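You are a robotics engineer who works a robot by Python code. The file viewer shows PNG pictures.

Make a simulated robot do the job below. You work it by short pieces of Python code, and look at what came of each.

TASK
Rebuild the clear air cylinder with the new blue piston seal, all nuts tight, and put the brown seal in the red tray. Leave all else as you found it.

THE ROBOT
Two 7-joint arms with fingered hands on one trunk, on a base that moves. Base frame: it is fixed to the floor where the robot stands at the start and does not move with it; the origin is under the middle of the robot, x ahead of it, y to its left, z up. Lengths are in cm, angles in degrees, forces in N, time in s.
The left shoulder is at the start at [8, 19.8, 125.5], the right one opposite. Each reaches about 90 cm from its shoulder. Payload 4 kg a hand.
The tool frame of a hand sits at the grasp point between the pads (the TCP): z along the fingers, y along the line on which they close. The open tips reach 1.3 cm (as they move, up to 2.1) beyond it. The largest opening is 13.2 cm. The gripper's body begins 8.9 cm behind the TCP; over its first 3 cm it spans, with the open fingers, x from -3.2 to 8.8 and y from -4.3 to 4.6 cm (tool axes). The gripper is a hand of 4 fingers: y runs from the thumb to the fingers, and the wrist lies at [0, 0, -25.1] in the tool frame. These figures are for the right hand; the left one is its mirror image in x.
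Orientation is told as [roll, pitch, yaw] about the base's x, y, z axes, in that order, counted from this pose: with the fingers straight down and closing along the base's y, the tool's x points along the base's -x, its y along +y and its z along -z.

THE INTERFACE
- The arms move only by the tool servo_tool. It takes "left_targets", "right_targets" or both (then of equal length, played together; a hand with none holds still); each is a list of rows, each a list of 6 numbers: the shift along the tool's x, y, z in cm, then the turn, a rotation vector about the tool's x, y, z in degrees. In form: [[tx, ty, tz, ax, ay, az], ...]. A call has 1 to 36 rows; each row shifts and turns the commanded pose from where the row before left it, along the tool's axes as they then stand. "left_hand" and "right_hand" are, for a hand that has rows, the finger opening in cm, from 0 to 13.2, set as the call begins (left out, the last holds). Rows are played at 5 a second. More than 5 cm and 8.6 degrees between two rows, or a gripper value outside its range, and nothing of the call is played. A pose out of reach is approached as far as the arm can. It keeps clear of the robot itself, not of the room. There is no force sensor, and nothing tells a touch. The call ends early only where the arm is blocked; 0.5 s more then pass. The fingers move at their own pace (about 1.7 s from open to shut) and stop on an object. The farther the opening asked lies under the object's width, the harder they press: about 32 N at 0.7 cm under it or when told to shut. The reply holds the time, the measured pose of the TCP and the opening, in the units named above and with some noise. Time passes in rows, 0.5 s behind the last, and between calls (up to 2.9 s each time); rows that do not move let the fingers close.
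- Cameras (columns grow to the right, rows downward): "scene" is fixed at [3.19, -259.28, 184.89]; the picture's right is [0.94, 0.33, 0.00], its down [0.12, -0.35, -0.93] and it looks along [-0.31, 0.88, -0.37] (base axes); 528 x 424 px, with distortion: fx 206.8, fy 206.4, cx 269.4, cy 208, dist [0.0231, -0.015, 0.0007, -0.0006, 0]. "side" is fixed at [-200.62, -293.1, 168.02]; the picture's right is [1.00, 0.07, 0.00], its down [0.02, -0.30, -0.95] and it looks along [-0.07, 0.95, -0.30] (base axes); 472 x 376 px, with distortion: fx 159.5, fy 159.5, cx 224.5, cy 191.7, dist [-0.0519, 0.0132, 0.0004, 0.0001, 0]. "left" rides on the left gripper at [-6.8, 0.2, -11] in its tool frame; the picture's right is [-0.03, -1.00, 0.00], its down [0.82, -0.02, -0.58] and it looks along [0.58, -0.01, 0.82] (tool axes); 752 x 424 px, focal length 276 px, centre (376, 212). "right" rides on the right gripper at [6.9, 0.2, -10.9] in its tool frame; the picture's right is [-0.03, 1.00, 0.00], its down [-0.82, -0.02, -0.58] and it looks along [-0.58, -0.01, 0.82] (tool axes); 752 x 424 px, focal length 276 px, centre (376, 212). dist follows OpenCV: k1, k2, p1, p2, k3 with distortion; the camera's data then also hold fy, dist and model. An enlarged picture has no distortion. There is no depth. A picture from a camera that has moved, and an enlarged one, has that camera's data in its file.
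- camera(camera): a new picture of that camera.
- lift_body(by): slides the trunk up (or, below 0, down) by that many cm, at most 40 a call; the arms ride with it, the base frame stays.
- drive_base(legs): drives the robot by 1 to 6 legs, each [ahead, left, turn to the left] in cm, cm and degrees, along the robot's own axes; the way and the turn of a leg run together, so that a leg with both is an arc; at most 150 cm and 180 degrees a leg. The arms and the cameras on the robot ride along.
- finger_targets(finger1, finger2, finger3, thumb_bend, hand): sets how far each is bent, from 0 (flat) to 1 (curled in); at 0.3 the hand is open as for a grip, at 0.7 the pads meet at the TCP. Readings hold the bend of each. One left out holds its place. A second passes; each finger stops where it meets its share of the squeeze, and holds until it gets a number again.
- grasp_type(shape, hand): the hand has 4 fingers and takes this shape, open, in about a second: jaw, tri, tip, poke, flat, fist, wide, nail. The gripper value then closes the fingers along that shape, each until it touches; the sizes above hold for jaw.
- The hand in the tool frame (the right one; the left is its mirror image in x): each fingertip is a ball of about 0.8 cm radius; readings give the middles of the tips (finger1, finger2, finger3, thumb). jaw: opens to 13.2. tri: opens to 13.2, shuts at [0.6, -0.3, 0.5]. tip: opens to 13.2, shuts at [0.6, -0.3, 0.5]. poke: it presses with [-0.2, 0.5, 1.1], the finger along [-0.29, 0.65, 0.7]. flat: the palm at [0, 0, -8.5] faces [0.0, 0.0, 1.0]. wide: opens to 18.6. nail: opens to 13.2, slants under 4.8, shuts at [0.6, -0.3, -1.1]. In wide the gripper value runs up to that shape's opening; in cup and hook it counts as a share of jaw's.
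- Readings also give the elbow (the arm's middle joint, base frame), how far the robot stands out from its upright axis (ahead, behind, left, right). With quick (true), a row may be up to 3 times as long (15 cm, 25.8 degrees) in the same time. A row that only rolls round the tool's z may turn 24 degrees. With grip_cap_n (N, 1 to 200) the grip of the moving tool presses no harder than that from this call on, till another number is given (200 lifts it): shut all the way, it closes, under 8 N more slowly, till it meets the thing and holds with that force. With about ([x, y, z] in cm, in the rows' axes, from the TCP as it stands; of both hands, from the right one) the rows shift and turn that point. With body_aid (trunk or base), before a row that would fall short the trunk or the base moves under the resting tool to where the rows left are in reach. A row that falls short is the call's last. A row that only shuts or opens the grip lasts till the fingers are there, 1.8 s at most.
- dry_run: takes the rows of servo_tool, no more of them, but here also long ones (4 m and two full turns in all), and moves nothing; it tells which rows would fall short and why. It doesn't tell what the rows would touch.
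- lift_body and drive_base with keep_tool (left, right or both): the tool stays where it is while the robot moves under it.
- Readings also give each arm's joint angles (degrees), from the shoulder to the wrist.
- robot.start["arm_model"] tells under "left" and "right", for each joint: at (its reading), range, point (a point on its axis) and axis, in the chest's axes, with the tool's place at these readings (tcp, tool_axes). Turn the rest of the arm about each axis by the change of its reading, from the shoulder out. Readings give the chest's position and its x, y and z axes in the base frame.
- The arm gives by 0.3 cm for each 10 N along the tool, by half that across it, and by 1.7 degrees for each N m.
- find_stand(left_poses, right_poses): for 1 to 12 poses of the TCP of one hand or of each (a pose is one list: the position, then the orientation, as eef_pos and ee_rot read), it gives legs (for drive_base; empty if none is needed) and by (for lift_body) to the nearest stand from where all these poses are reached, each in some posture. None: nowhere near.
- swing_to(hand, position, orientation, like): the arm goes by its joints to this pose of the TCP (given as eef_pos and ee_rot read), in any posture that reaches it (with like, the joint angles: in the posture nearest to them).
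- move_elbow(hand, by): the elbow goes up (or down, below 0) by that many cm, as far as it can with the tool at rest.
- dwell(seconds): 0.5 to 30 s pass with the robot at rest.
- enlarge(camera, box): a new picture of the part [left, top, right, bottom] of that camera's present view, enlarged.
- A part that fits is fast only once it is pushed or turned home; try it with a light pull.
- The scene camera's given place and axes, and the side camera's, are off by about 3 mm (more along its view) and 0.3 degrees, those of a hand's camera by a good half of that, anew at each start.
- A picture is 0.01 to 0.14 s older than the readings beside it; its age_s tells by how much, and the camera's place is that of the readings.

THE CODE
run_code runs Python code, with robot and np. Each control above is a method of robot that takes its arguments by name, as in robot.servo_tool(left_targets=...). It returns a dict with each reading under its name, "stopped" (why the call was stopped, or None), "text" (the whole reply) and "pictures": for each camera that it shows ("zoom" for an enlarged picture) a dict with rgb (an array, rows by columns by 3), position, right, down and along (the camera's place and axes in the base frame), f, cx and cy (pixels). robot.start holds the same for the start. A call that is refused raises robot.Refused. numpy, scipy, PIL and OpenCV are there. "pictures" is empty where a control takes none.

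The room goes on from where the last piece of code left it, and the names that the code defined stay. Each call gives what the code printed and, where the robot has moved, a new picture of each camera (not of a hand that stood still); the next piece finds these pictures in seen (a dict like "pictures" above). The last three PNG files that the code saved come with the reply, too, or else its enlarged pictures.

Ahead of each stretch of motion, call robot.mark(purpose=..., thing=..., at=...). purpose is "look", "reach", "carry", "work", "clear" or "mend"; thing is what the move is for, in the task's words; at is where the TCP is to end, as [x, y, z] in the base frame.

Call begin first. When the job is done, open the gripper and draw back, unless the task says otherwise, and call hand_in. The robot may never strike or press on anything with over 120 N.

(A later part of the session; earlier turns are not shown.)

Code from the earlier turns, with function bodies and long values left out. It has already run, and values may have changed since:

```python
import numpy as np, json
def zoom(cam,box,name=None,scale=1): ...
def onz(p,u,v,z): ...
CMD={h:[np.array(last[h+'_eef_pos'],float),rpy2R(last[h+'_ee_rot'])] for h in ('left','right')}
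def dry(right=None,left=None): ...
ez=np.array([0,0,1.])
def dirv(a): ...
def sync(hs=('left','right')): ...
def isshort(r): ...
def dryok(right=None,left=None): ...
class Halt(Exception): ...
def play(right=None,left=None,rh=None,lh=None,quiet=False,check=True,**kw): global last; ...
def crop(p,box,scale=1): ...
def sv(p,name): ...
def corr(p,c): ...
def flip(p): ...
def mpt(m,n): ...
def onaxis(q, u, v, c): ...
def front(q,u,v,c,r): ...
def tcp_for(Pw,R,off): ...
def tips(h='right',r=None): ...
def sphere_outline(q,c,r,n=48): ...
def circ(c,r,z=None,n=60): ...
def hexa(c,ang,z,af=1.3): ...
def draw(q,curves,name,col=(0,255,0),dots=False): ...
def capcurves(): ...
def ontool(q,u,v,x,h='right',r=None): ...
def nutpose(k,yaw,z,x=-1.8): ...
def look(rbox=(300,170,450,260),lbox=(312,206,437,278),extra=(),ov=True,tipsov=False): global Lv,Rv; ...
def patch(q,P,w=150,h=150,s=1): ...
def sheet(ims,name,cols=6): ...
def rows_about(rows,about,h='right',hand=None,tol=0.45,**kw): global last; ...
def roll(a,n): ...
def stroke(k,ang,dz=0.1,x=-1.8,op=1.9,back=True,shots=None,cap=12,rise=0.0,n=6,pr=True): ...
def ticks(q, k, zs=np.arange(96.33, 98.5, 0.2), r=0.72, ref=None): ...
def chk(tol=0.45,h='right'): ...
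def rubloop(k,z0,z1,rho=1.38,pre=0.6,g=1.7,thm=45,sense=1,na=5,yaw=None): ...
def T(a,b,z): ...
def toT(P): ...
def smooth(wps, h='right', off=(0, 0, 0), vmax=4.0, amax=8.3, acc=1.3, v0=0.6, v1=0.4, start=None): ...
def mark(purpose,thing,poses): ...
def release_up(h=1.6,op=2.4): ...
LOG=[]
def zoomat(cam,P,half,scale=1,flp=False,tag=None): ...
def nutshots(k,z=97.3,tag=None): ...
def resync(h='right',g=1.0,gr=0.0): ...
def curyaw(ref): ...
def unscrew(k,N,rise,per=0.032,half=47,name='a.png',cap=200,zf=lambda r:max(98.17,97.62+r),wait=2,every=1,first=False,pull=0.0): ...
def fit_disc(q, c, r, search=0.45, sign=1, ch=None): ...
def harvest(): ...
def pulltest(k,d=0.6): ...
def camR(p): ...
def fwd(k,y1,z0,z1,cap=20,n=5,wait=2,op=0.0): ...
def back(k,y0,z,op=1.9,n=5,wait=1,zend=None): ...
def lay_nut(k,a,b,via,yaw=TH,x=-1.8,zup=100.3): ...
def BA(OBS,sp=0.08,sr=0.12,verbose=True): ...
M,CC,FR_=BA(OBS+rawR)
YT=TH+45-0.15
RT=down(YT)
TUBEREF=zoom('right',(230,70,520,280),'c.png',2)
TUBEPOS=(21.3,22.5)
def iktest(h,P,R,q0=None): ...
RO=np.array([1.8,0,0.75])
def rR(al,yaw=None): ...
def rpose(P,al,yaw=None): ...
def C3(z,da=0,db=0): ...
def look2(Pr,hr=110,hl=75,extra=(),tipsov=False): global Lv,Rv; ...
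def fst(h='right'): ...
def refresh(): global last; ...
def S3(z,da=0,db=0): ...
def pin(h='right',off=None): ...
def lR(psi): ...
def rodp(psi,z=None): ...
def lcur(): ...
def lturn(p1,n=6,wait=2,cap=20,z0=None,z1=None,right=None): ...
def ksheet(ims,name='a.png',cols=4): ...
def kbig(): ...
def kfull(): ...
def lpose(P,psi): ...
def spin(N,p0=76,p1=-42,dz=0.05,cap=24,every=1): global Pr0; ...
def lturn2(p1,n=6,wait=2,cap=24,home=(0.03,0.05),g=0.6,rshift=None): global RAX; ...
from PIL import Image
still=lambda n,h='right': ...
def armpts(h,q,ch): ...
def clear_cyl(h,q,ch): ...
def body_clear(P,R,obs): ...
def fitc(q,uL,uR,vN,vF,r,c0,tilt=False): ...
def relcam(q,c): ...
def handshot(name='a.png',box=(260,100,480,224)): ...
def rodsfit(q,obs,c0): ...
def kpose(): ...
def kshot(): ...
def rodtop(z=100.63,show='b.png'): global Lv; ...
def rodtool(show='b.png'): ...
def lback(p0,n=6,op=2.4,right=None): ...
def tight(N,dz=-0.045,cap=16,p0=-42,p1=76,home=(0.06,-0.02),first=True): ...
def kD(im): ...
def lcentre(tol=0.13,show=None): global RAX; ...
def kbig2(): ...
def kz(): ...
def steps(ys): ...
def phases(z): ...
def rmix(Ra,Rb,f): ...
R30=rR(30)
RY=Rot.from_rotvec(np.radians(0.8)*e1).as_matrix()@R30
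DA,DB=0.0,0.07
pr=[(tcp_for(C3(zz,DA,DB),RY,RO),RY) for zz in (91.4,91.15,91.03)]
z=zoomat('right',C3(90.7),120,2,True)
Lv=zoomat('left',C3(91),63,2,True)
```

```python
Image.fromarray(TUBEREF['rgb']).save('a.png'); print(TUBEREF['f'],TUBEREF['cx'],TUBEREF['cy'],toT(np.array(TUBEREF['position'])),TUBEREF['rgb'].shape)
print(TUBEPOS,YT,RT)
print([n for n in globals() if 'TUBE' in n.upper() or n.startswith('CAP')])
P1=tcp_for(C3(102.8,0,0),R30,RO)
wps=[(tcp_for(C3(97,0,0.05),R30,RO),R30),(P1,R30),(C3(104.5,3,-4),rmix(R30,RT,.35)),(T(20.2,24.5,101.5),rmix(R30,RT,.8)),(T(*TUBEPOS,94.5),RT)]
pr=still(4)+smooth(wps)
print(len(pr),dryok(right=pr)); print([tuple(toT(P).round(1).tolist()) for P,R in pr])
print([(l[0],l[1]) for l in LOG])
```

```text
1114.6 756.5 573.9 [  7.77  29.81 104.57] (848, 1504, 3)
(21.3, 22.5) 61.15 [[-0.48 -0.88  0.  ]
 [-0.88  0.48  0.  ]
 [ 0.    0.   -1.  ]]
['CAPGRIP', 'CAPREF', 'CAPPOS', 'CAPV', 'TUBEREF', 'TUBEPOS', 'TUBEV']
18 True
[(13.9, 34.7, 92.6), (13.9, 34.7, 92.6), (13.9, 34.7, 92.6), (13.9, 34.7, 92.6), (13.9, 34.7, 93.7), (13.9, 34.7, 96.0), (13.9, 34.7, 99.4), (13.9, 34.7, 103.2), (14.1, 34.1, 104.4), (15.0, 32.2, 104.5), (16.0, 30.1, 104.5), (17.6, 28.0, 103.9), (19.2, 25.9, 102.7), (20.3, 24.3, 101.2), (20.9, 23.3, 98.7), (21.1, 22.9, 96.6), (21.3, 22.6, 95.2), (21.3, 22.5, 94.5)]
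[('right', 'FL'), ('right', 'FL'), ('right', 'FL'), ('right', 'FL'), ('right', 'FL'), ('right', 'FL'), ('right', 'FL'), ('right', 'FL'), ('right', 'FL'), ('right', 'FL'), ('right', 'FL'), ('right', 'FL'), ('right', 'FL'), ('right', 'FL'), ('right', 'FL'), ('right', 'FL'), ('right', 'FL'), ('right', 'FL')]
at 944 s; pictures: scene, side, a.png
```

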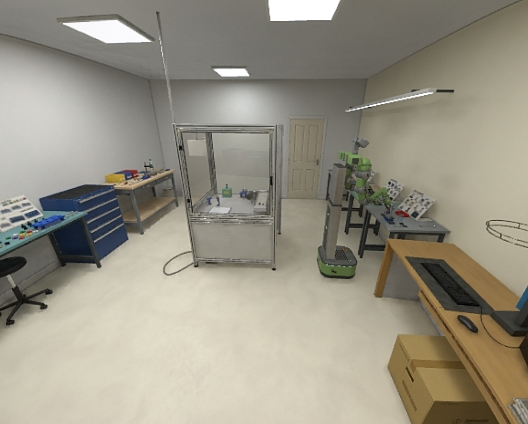

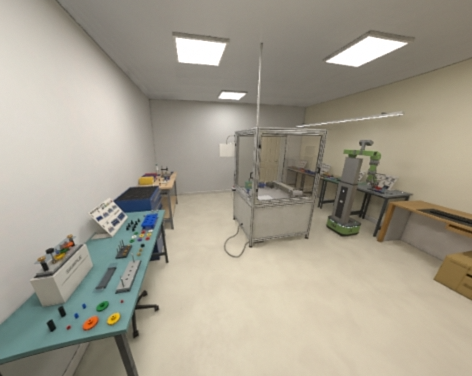

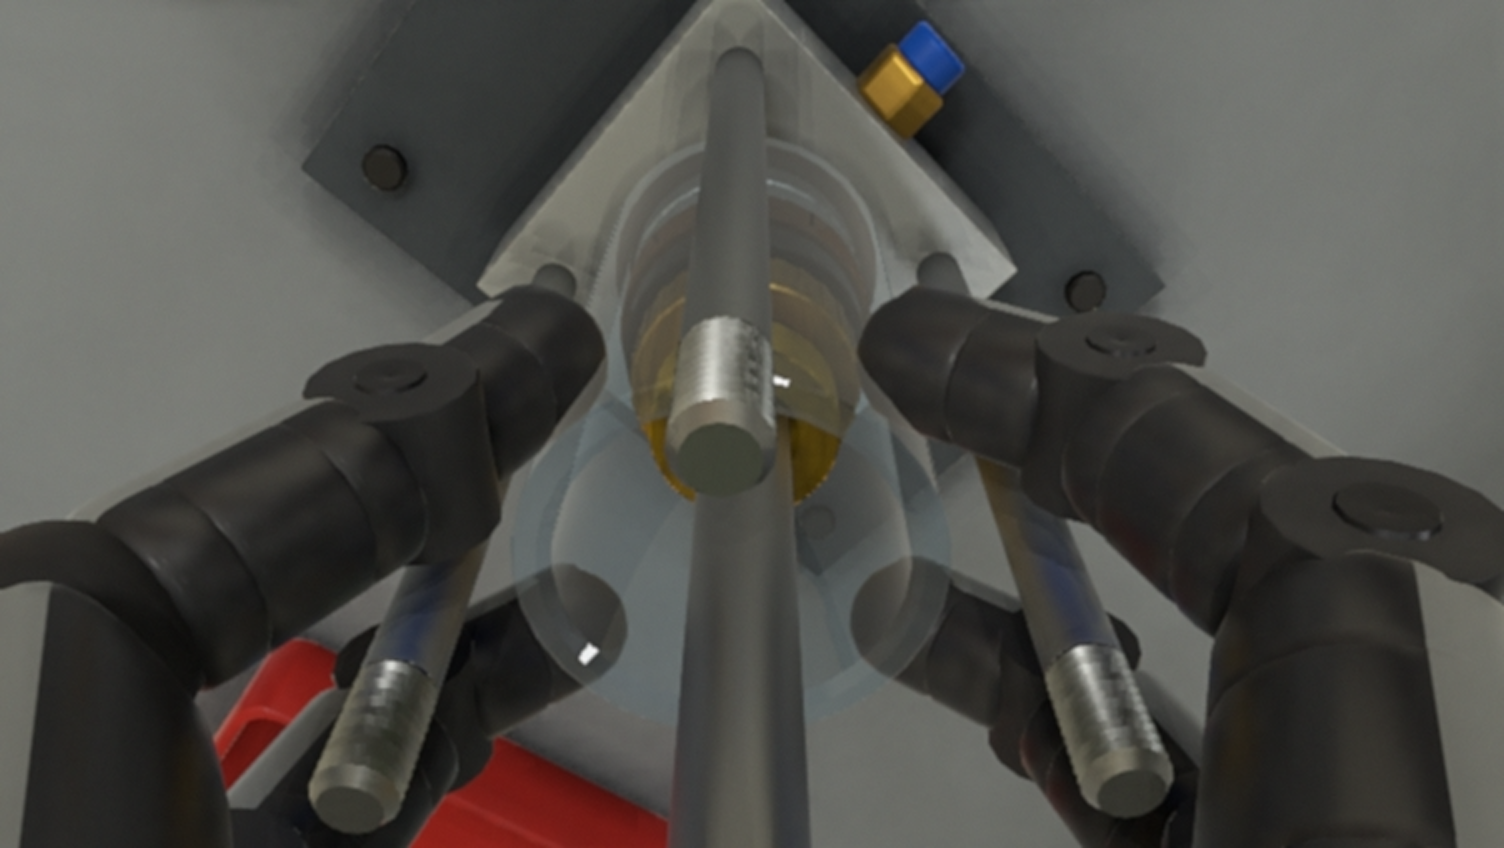

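```python
mark('reach','clear tube',pr)
play(right=pr,rh=6.7,check=False)
Rv=zoomat('right',T(*TUBEPOS,88.5),150,2); draw(Rv,[circ(T(*TUBEPOS,90.82),2.475),circ(T(*TUBEPOS,81.72),2.475)],'a.png')
Lv=zoomat('left',C3(92),90,2,True); draw(Lv,[np.array([C3(94),C3(103)])],'b.png')
```

```text
right t 949.7 pos [74.18 -1.4  94.36] rot [0.0, 0.3, 61.0] open 6.72 err [ 0.05  0.03 -0.14] [-0.26  0.15 -0.15] q [-9.1, 31.6, 19.8, 50.4, 134.4, 127.6, 8.6]
at 950 s; pictures: scene, right, side, a.png, b.png
```

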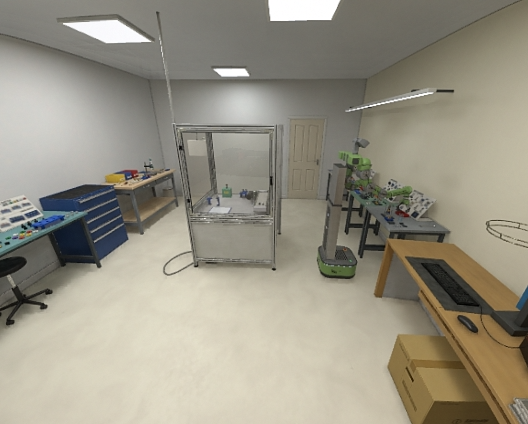

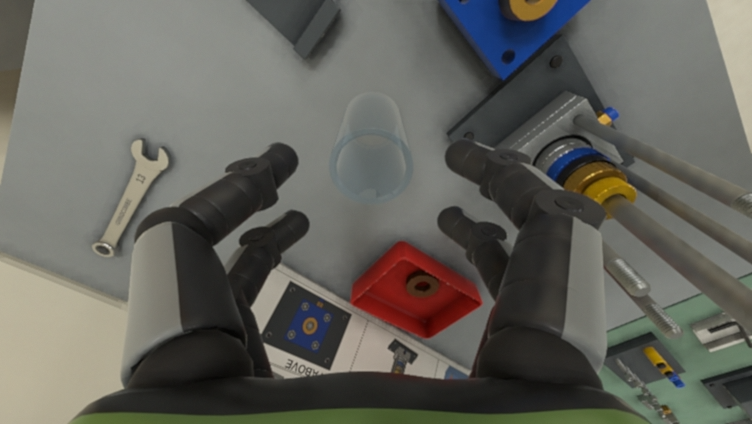

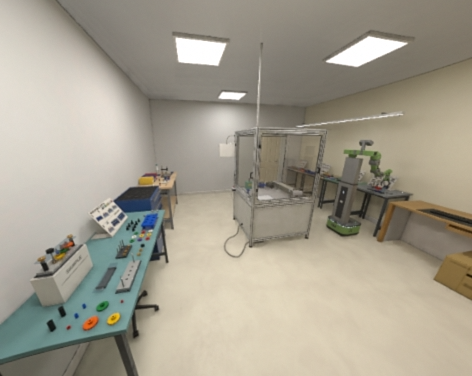

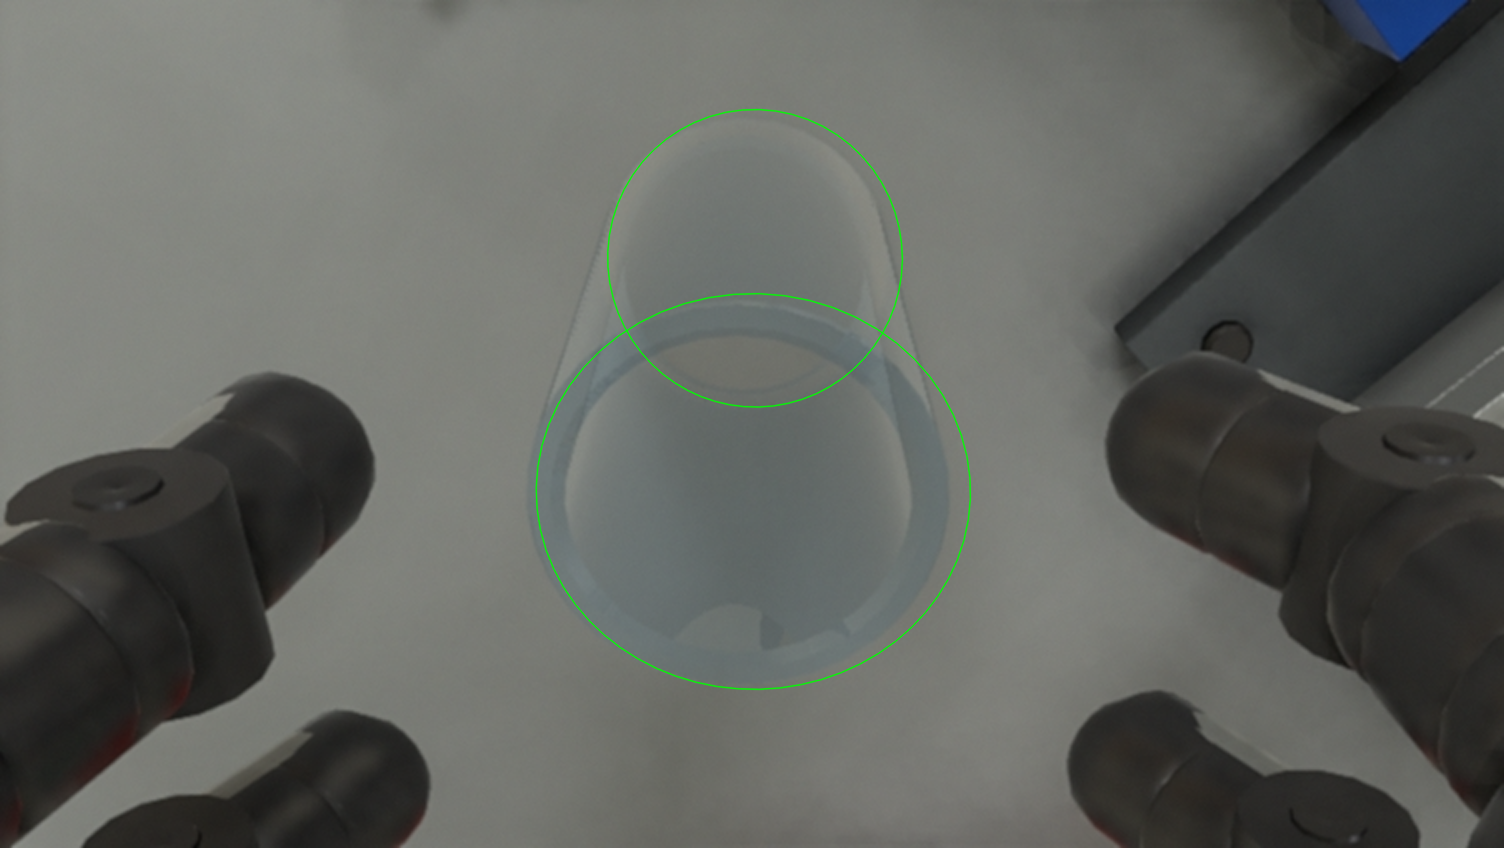

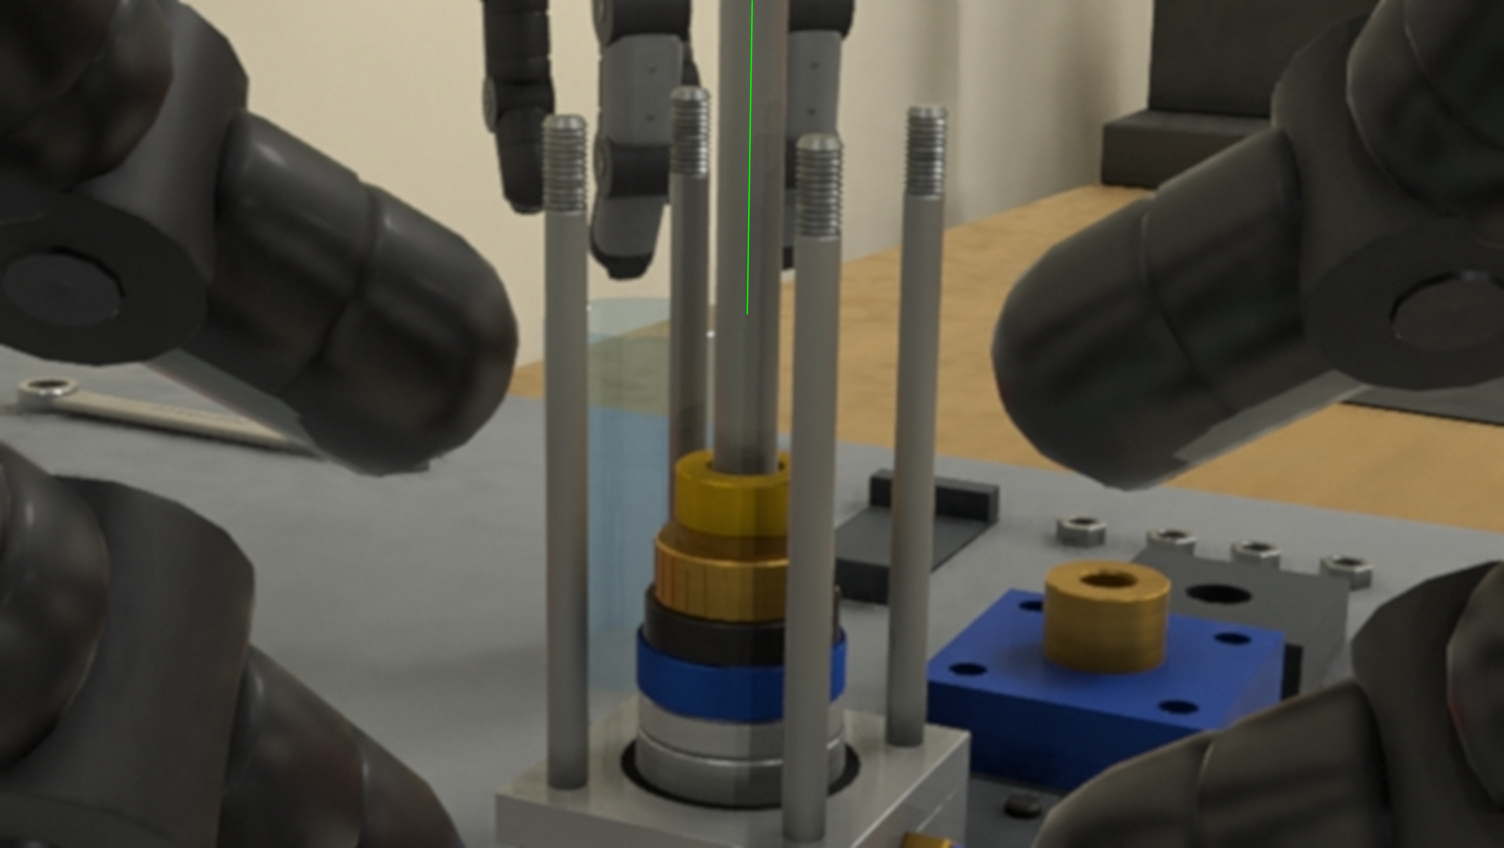

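```python
x,f=fitc(Rv,528,950,305,683,2.42,T(*TUBEPOS,90.8)); print(toT(x),f)
xt=onz(Rv,739,486,90.8); print(toT(xt))
TP=T(*TUBEPOS,89.95)-RT[:,1]*0.13
pr=smooth([(TP+ez*2.2,RT),(TP,RT)],vmax=2.0)
mark('reach','clear tube',pr)
play(right=pr,rh=6.4)
def refshot(ref,name,cam='right'):
    w=752*276*2/ref['f']; h=w*424/752; s=ref['f']/276
    l=376-(ref['cx']+0.5)/s+0.5; t=212-(ref['cy']+0.5)/s+0.5
    z=corr(zoom(cam,[round(l),round(t),round(l+w),round(t+h)],None,2),CC[cam]); draw(z,[],name); print(z['f'],z['cx'],z['cy']); return z
z=refshot(TUBEREF,'a.png')
```

```text
[21.49 22.46 90.64] [ 1.51 -1.51 -1.53  1.81]
[21.21 22.2  90.8 ]
right t 951.0 pos [74.2  -1.48 89.89] rot [0.0, 0.2, 61.0] open 6.32 err [-0.04  0.01 -0.06] [-0.18  0.1  -0.15] q [-9.0, 34.2, 12.9, 47.8, 140.9, 116.5, 15.1]
1114.6 756.5 573.9
at 951 s; pictures: scene, right, side, a.png
```

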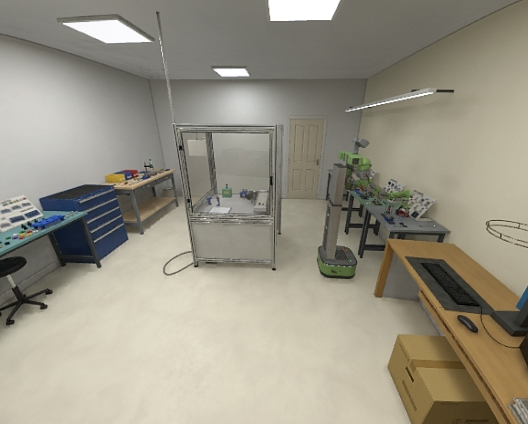

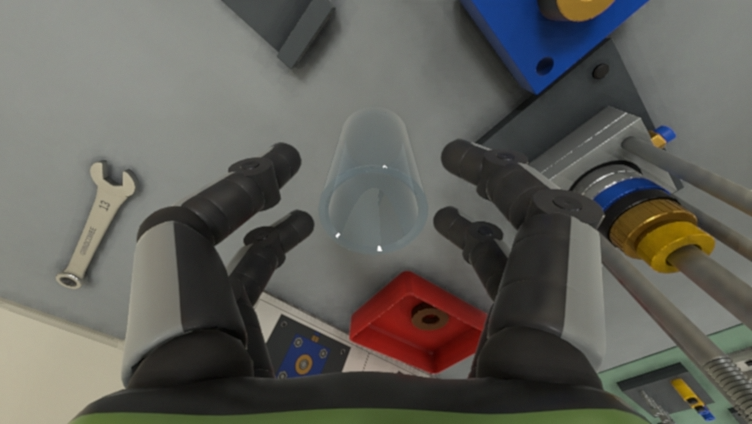

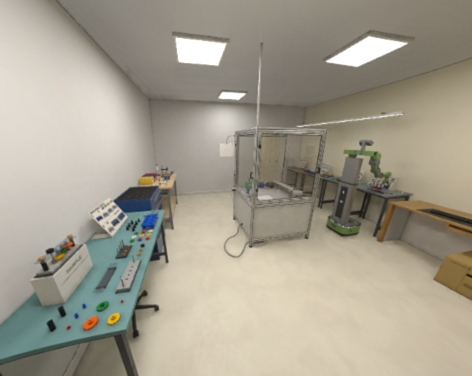

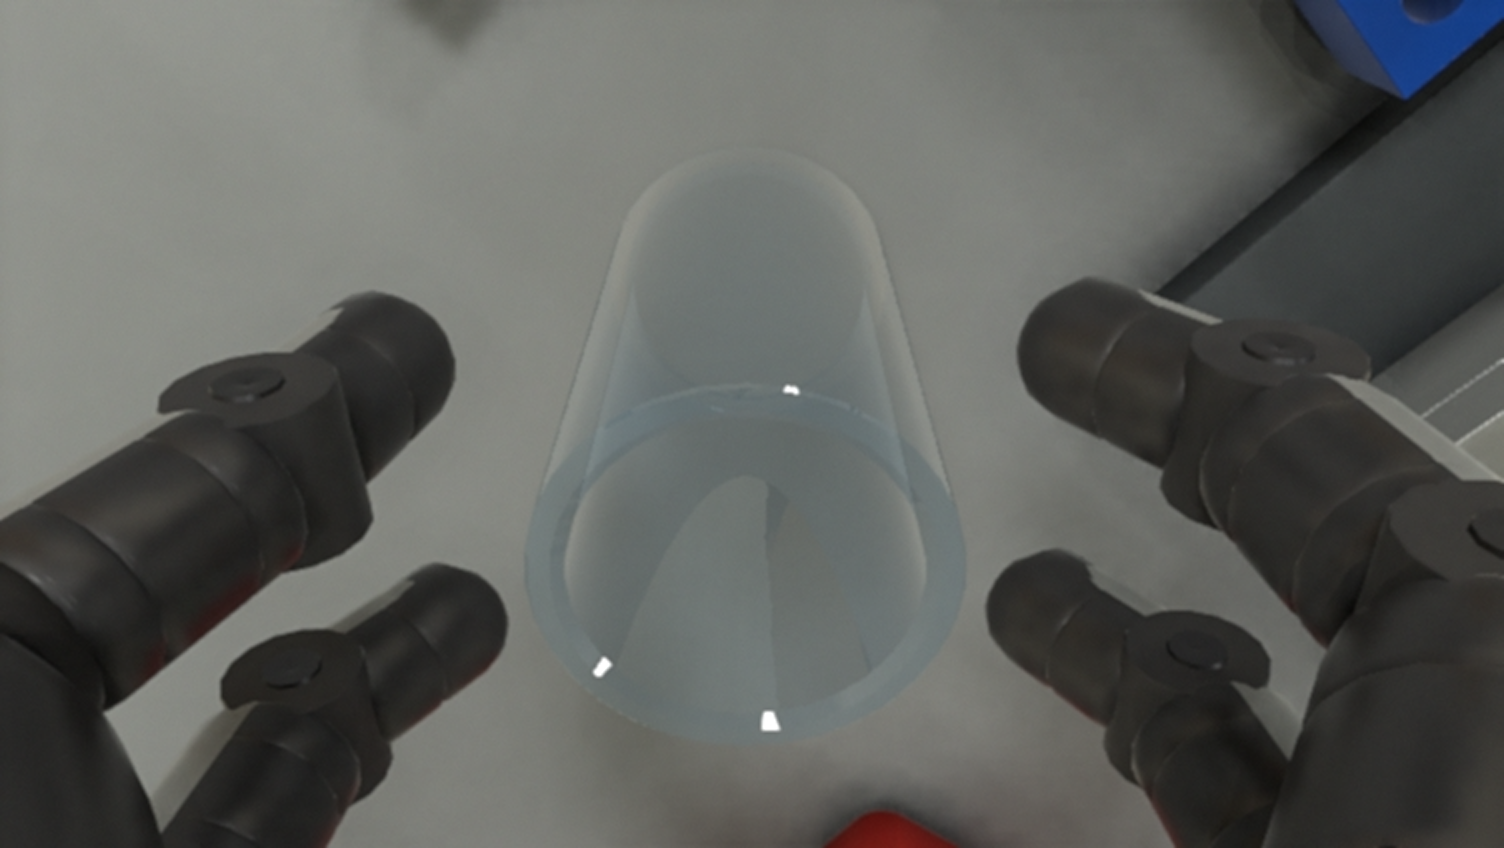

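```python
TP=CMD['right'][0]-RT[:,0]*0.13+RT[:,1]*0.06
robot.mark(purpose='reach',thing='clear tube',at=[round(float(v),2) for v in TP])
play(right=[(TP,RT)]*5,rh=0.0,grip_cap_n=24,check=False,quiet=True); fst()
z=refshot(TUBEREF,'a.png')
```

```text
open 3.07 bend [0.59, 0.59, 0.6, 0.61] tips [[1.78, 2.55, 0.59], [-1.87, 2.58, 0.59], [-1.83, -2.36, 0.58], [1.81, -2.39, 0.66]]
right t 952.5 pos [74.29 -1.31 89.95] rot [-0.1, 0.2, 61.0] open 3.07 err [0.04 0.04 0.  ] [-0.22  0.01 -0.15] q [-9.1, 34.4, 12.8, 47.6, 140.9, 116.5, 15.2]
1114.6 756.5 573.9
at 952 s; pictures: scene, right, side, a.png
```

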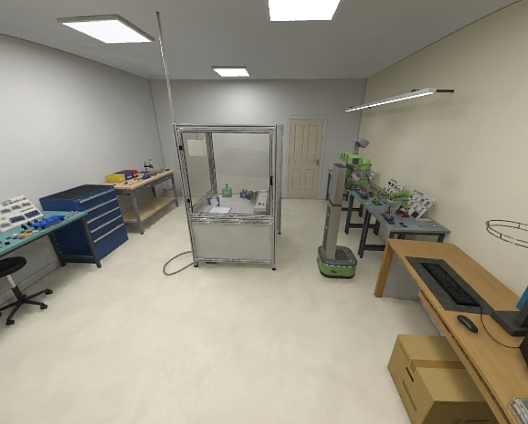

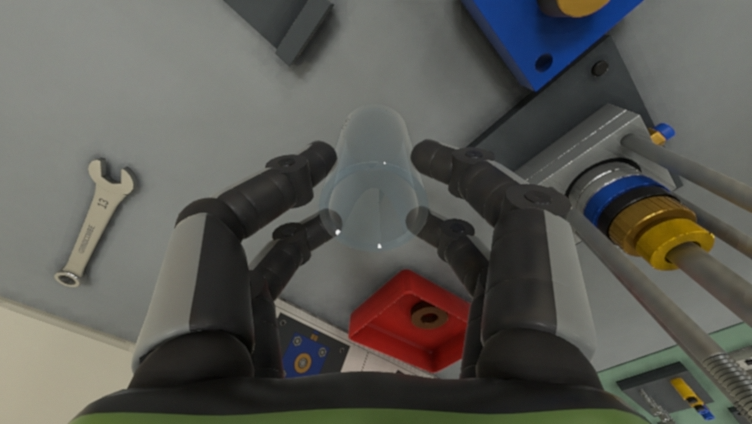

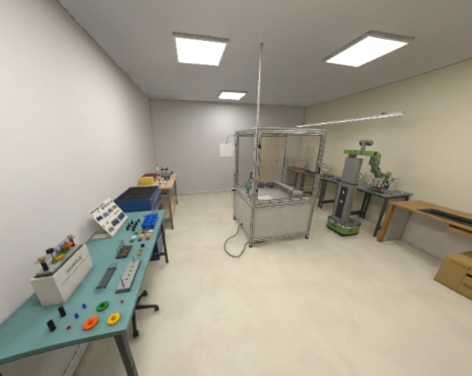

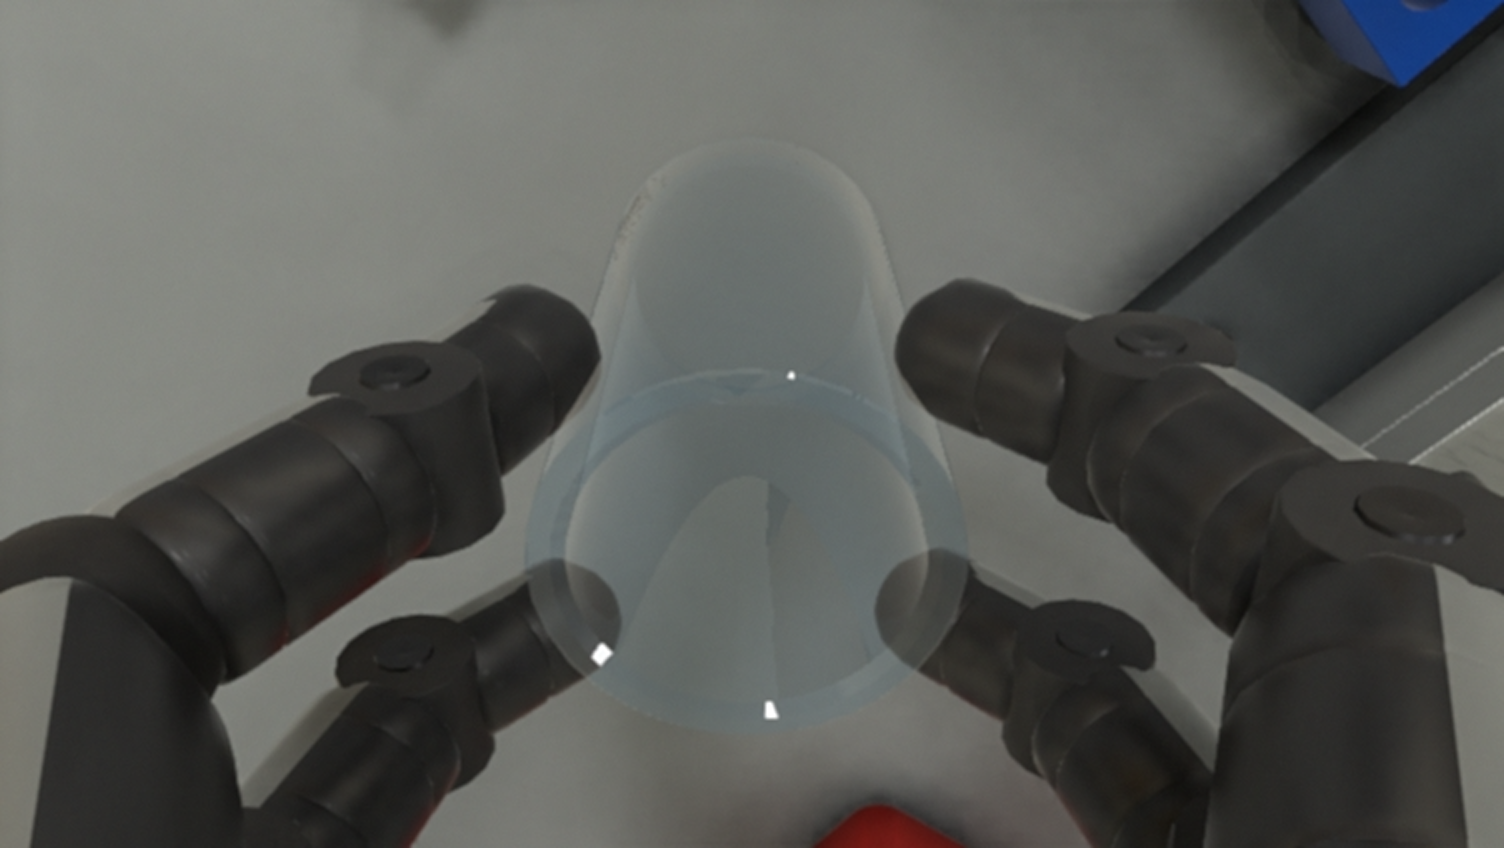

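```python
play(right=still(2)+smooth([(CMD['right'][0]+ez*2.0,RT)],vmax=1.2),check=False,quiet=True); fst()
z=refshot(TUBEREF,'a.png')
```

```text
open 2.87 bend [0.61, 0.61, 0.62, 0.62] tips [[1.85, 2.45, 0.6], [-1.77, 2.28, 0.49], [-1.78, -2.08, 0.43], [1.85, -2.1, 0.5]]
right t 954.0 pos [74.27 -1.35 91.83] rot [0.0, 0.2, 61.0] open 2.87 err [ 0.02 -0.   -0.12] [-0.18  0.1  -0.15] q [-9.1, 33.1, 15.8, 49.1, 138.2, 121.2, 12.5]
1114.6 756.5 573.9
at 954 s; pictures: scene, right, side, a.png
```

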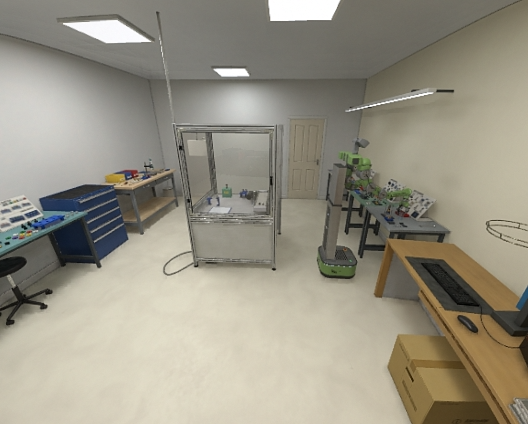

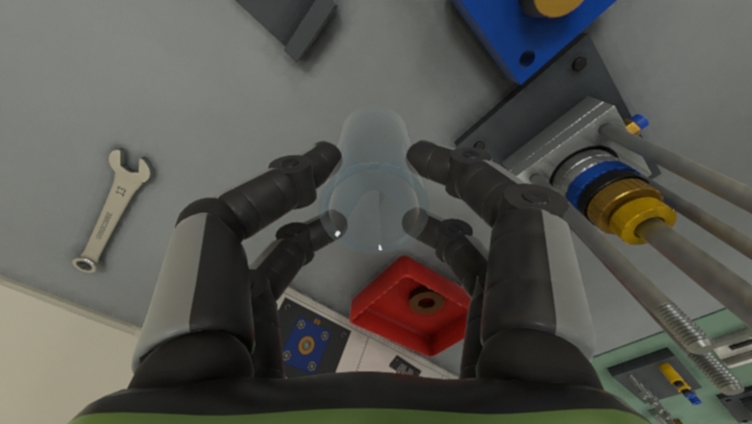

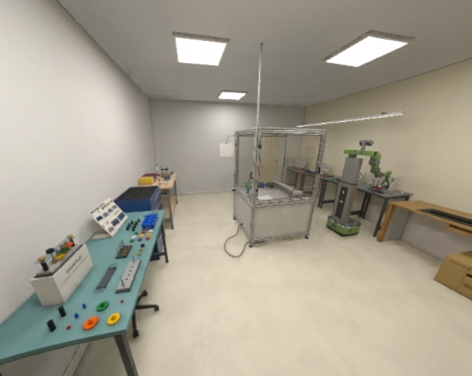

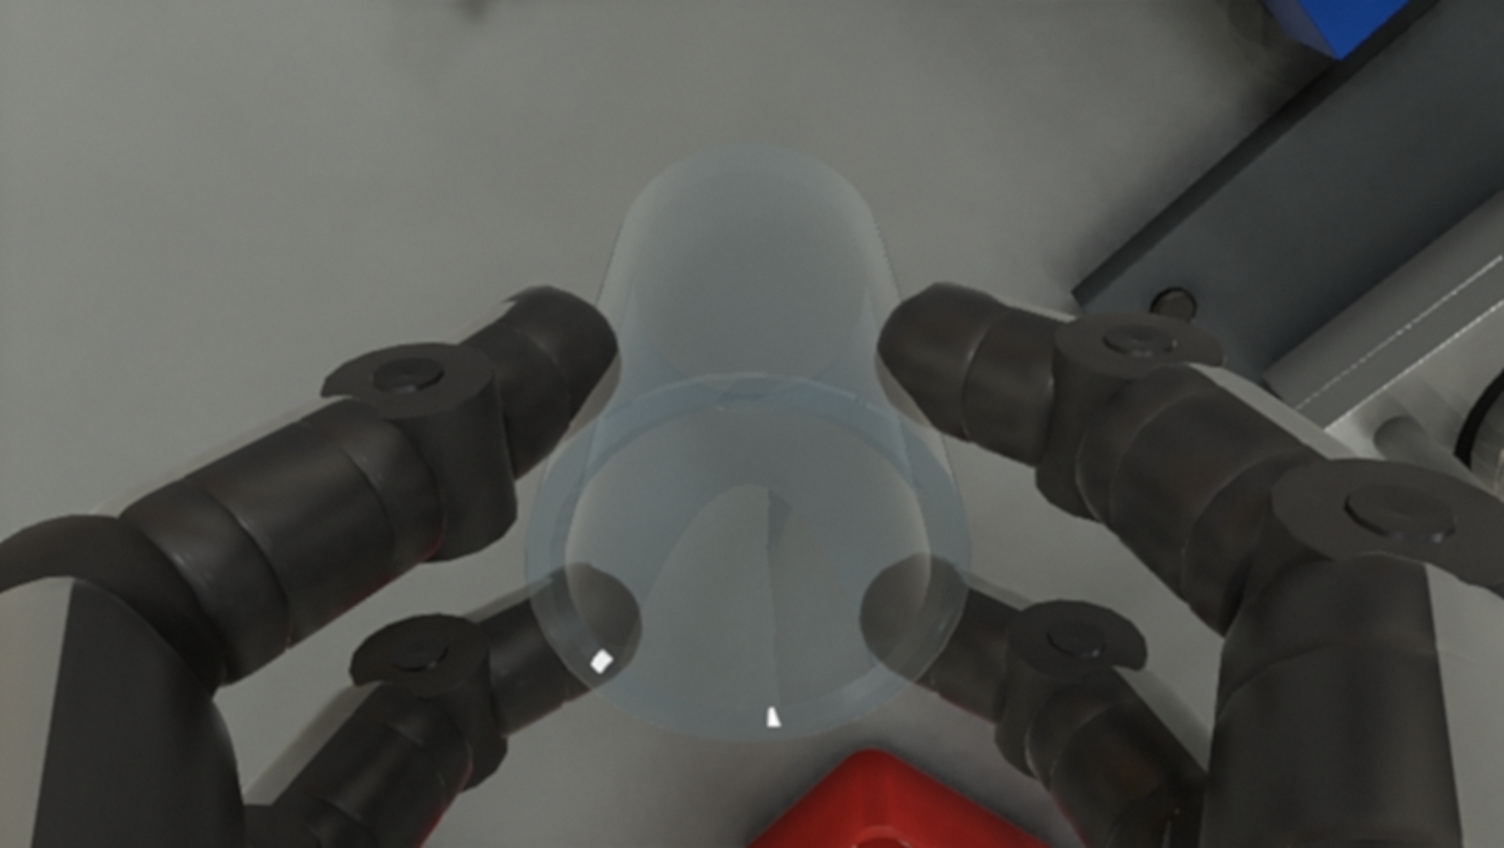

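```python
TO=-RT[:,1]*0.15
pr=smooth([(T(21.3,22.7,99),RT),(T(20.2,24.2,107.2),RT),(T(16.5,29.3,110.8),RT),(C3(110.7,0.6,-0.8)+TO,RT),(C3(109.6)+TO,RT)])
mark('carry','clear tube',[(C3(93.6),RT)])
print([tuple(toT(P).round(1).tolist()) for P,R in pr])
play(right=pr,quiet=True); fst()
z=zoomat('right',C3(101),150,2); draw(z,[circ(C3(97.75),2.475),circ(C3(101.3),2.475)],'a.png')
Lv=zoomat('left',C3(101),120,2,True); draw(Lv,[np.array([C3(94),C3(110)])],'b.png')
```

```text
[(21.4, 22.5, 93.2), (21.4, 22.6, 95.6), (21.3, 22.7, 99.2), (21.0, 23.1, 103.0), (20.3, 24.0, 106.7), (18.8, 26.1, 109.5), (16.8, 28.9, 110.8), (15.1, 31.3, 110.8), (13.8, 33.2, 110.7), (13.1, 34.2, 110.2), (12.8, 34.6, 109.6)]
open 2.86 bend [0.61, 0.61, 0.62, 0.62] tips [[1.85, 2.45, 0.6], [-1.77, 2.28, 0.49], [-1.78, -2.08, 0.43], [1.96, -2.02, 0.52]]
right t 956.5 pos [ 62.66   7.86 109.45] rot [-0.1, 0.2, 61.0] open 2.86 err [ 0.06  0.08 -0.15] [-0.22  0.01 -0.15] q [-24.4, 14.8, 66.0, 37.4, 104.7, 164.8, -5.7]
at 957 s; pictures: scene, right, side, a.png, b.png
```

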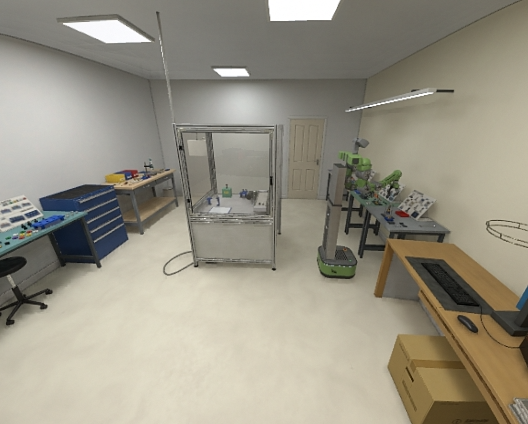

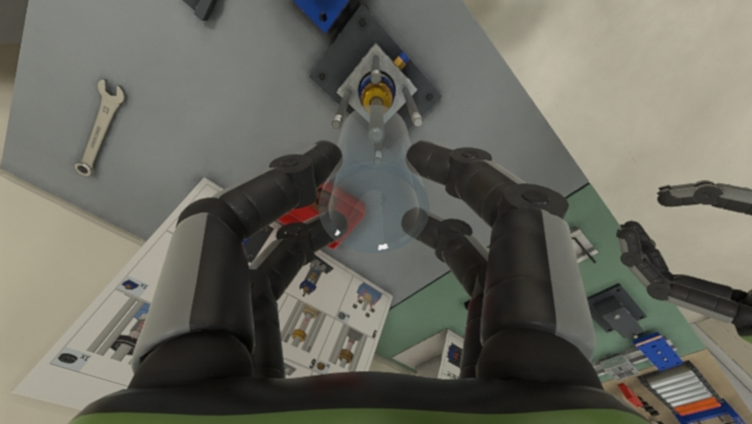

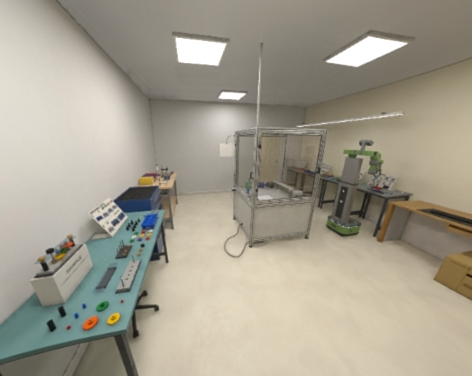

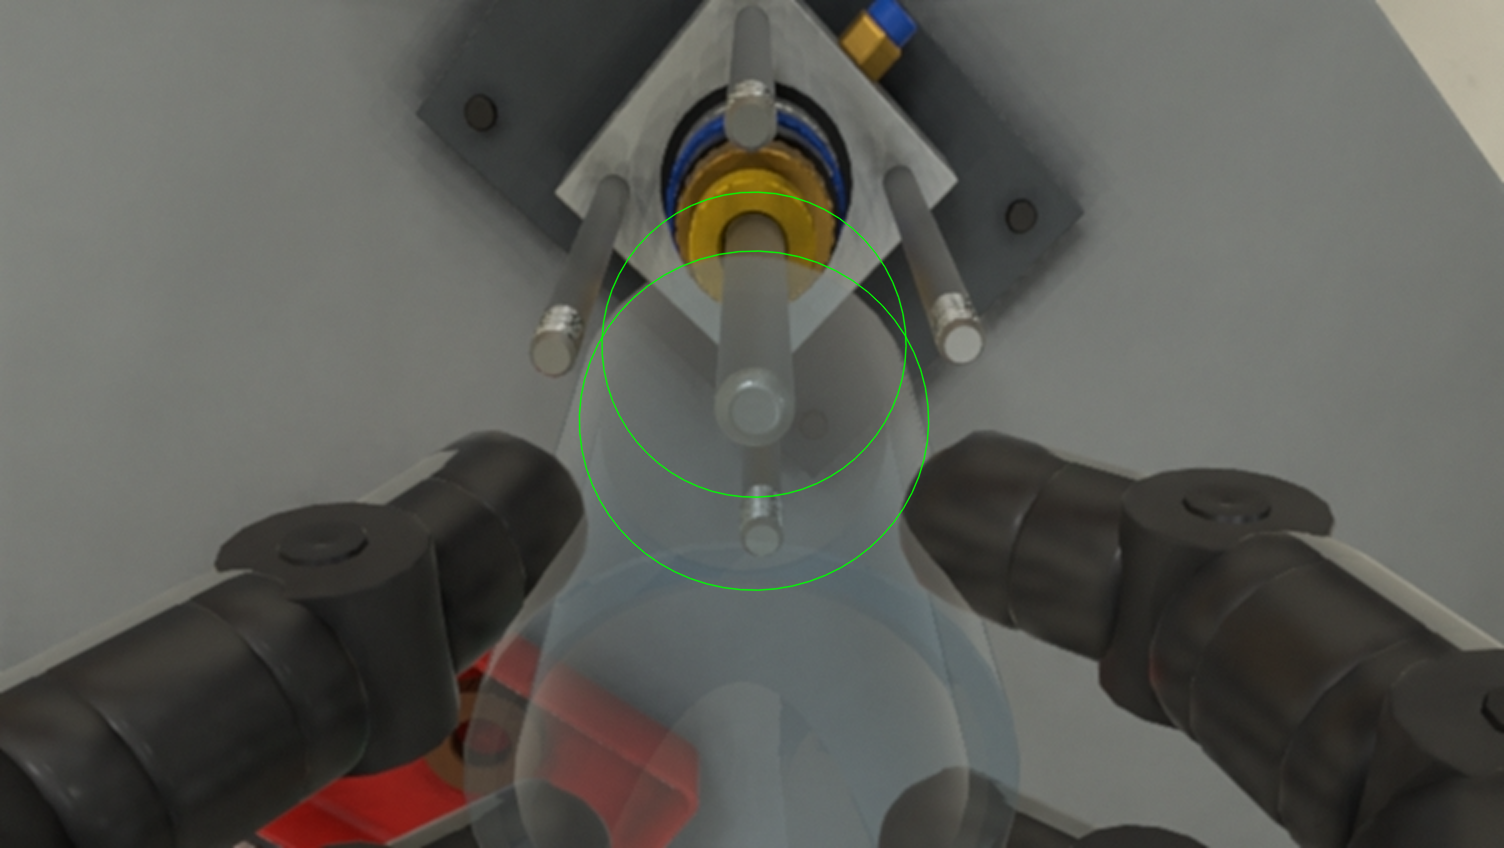

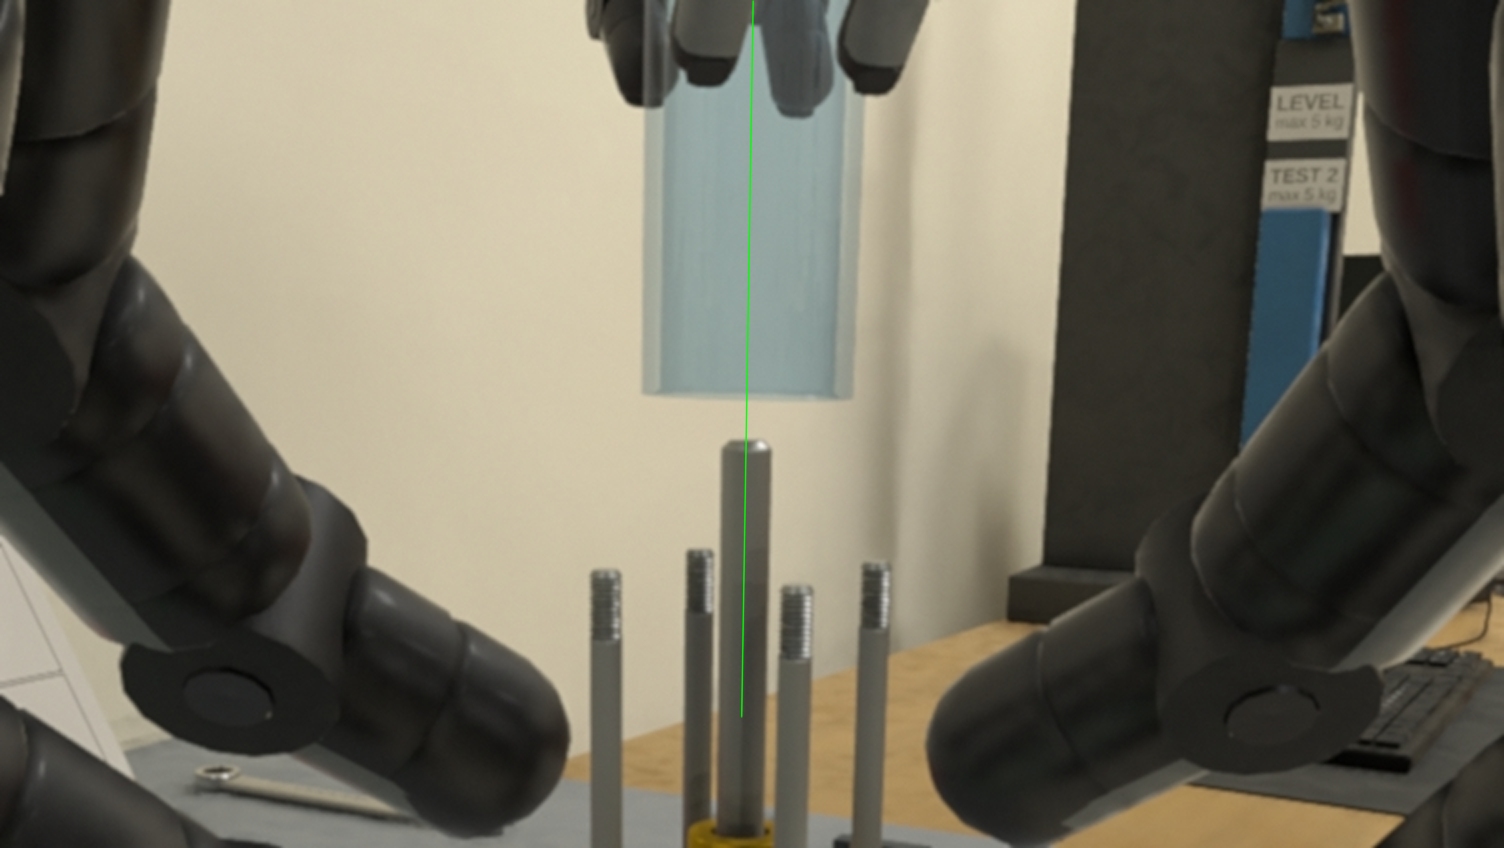

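```python
TO=-RT[:,1]*0.08
pr=smooth([(C3(99.6)+TO,RT)],vmax=1.8)
play(right=pr,quiet=True); fst()
z=refshot(TUBEREF,'a.png')
Lv=zoomat('left',C3(92.5),110,2,True); draw(Lv,[np.array([C3(85),C3(104)])],'b.png')
```

```text
open 2.84 bend [0.61, 0.61, 0.62, 0.62] tips [[1.85, 2.45, 0.6], [-1.77, 2.28, 0.49], [-1.78, -2.08, 0.43], [1.94, -2.06, 0.5]]
right t 958.4 pos [62.59  7.84 99.58] rot [0.0, 0.2, 61.0] open 2.84 err [ 0.06  0.02 -0.02] [-0.18  0.1  -0.15] q [-24.5, 11.6, 52.3, 45.3, 125.3, 140.8, 14.9]
1114.6 756.5 573.9
at 958 s; pictures: scene, right, side, a.png, b.png
```

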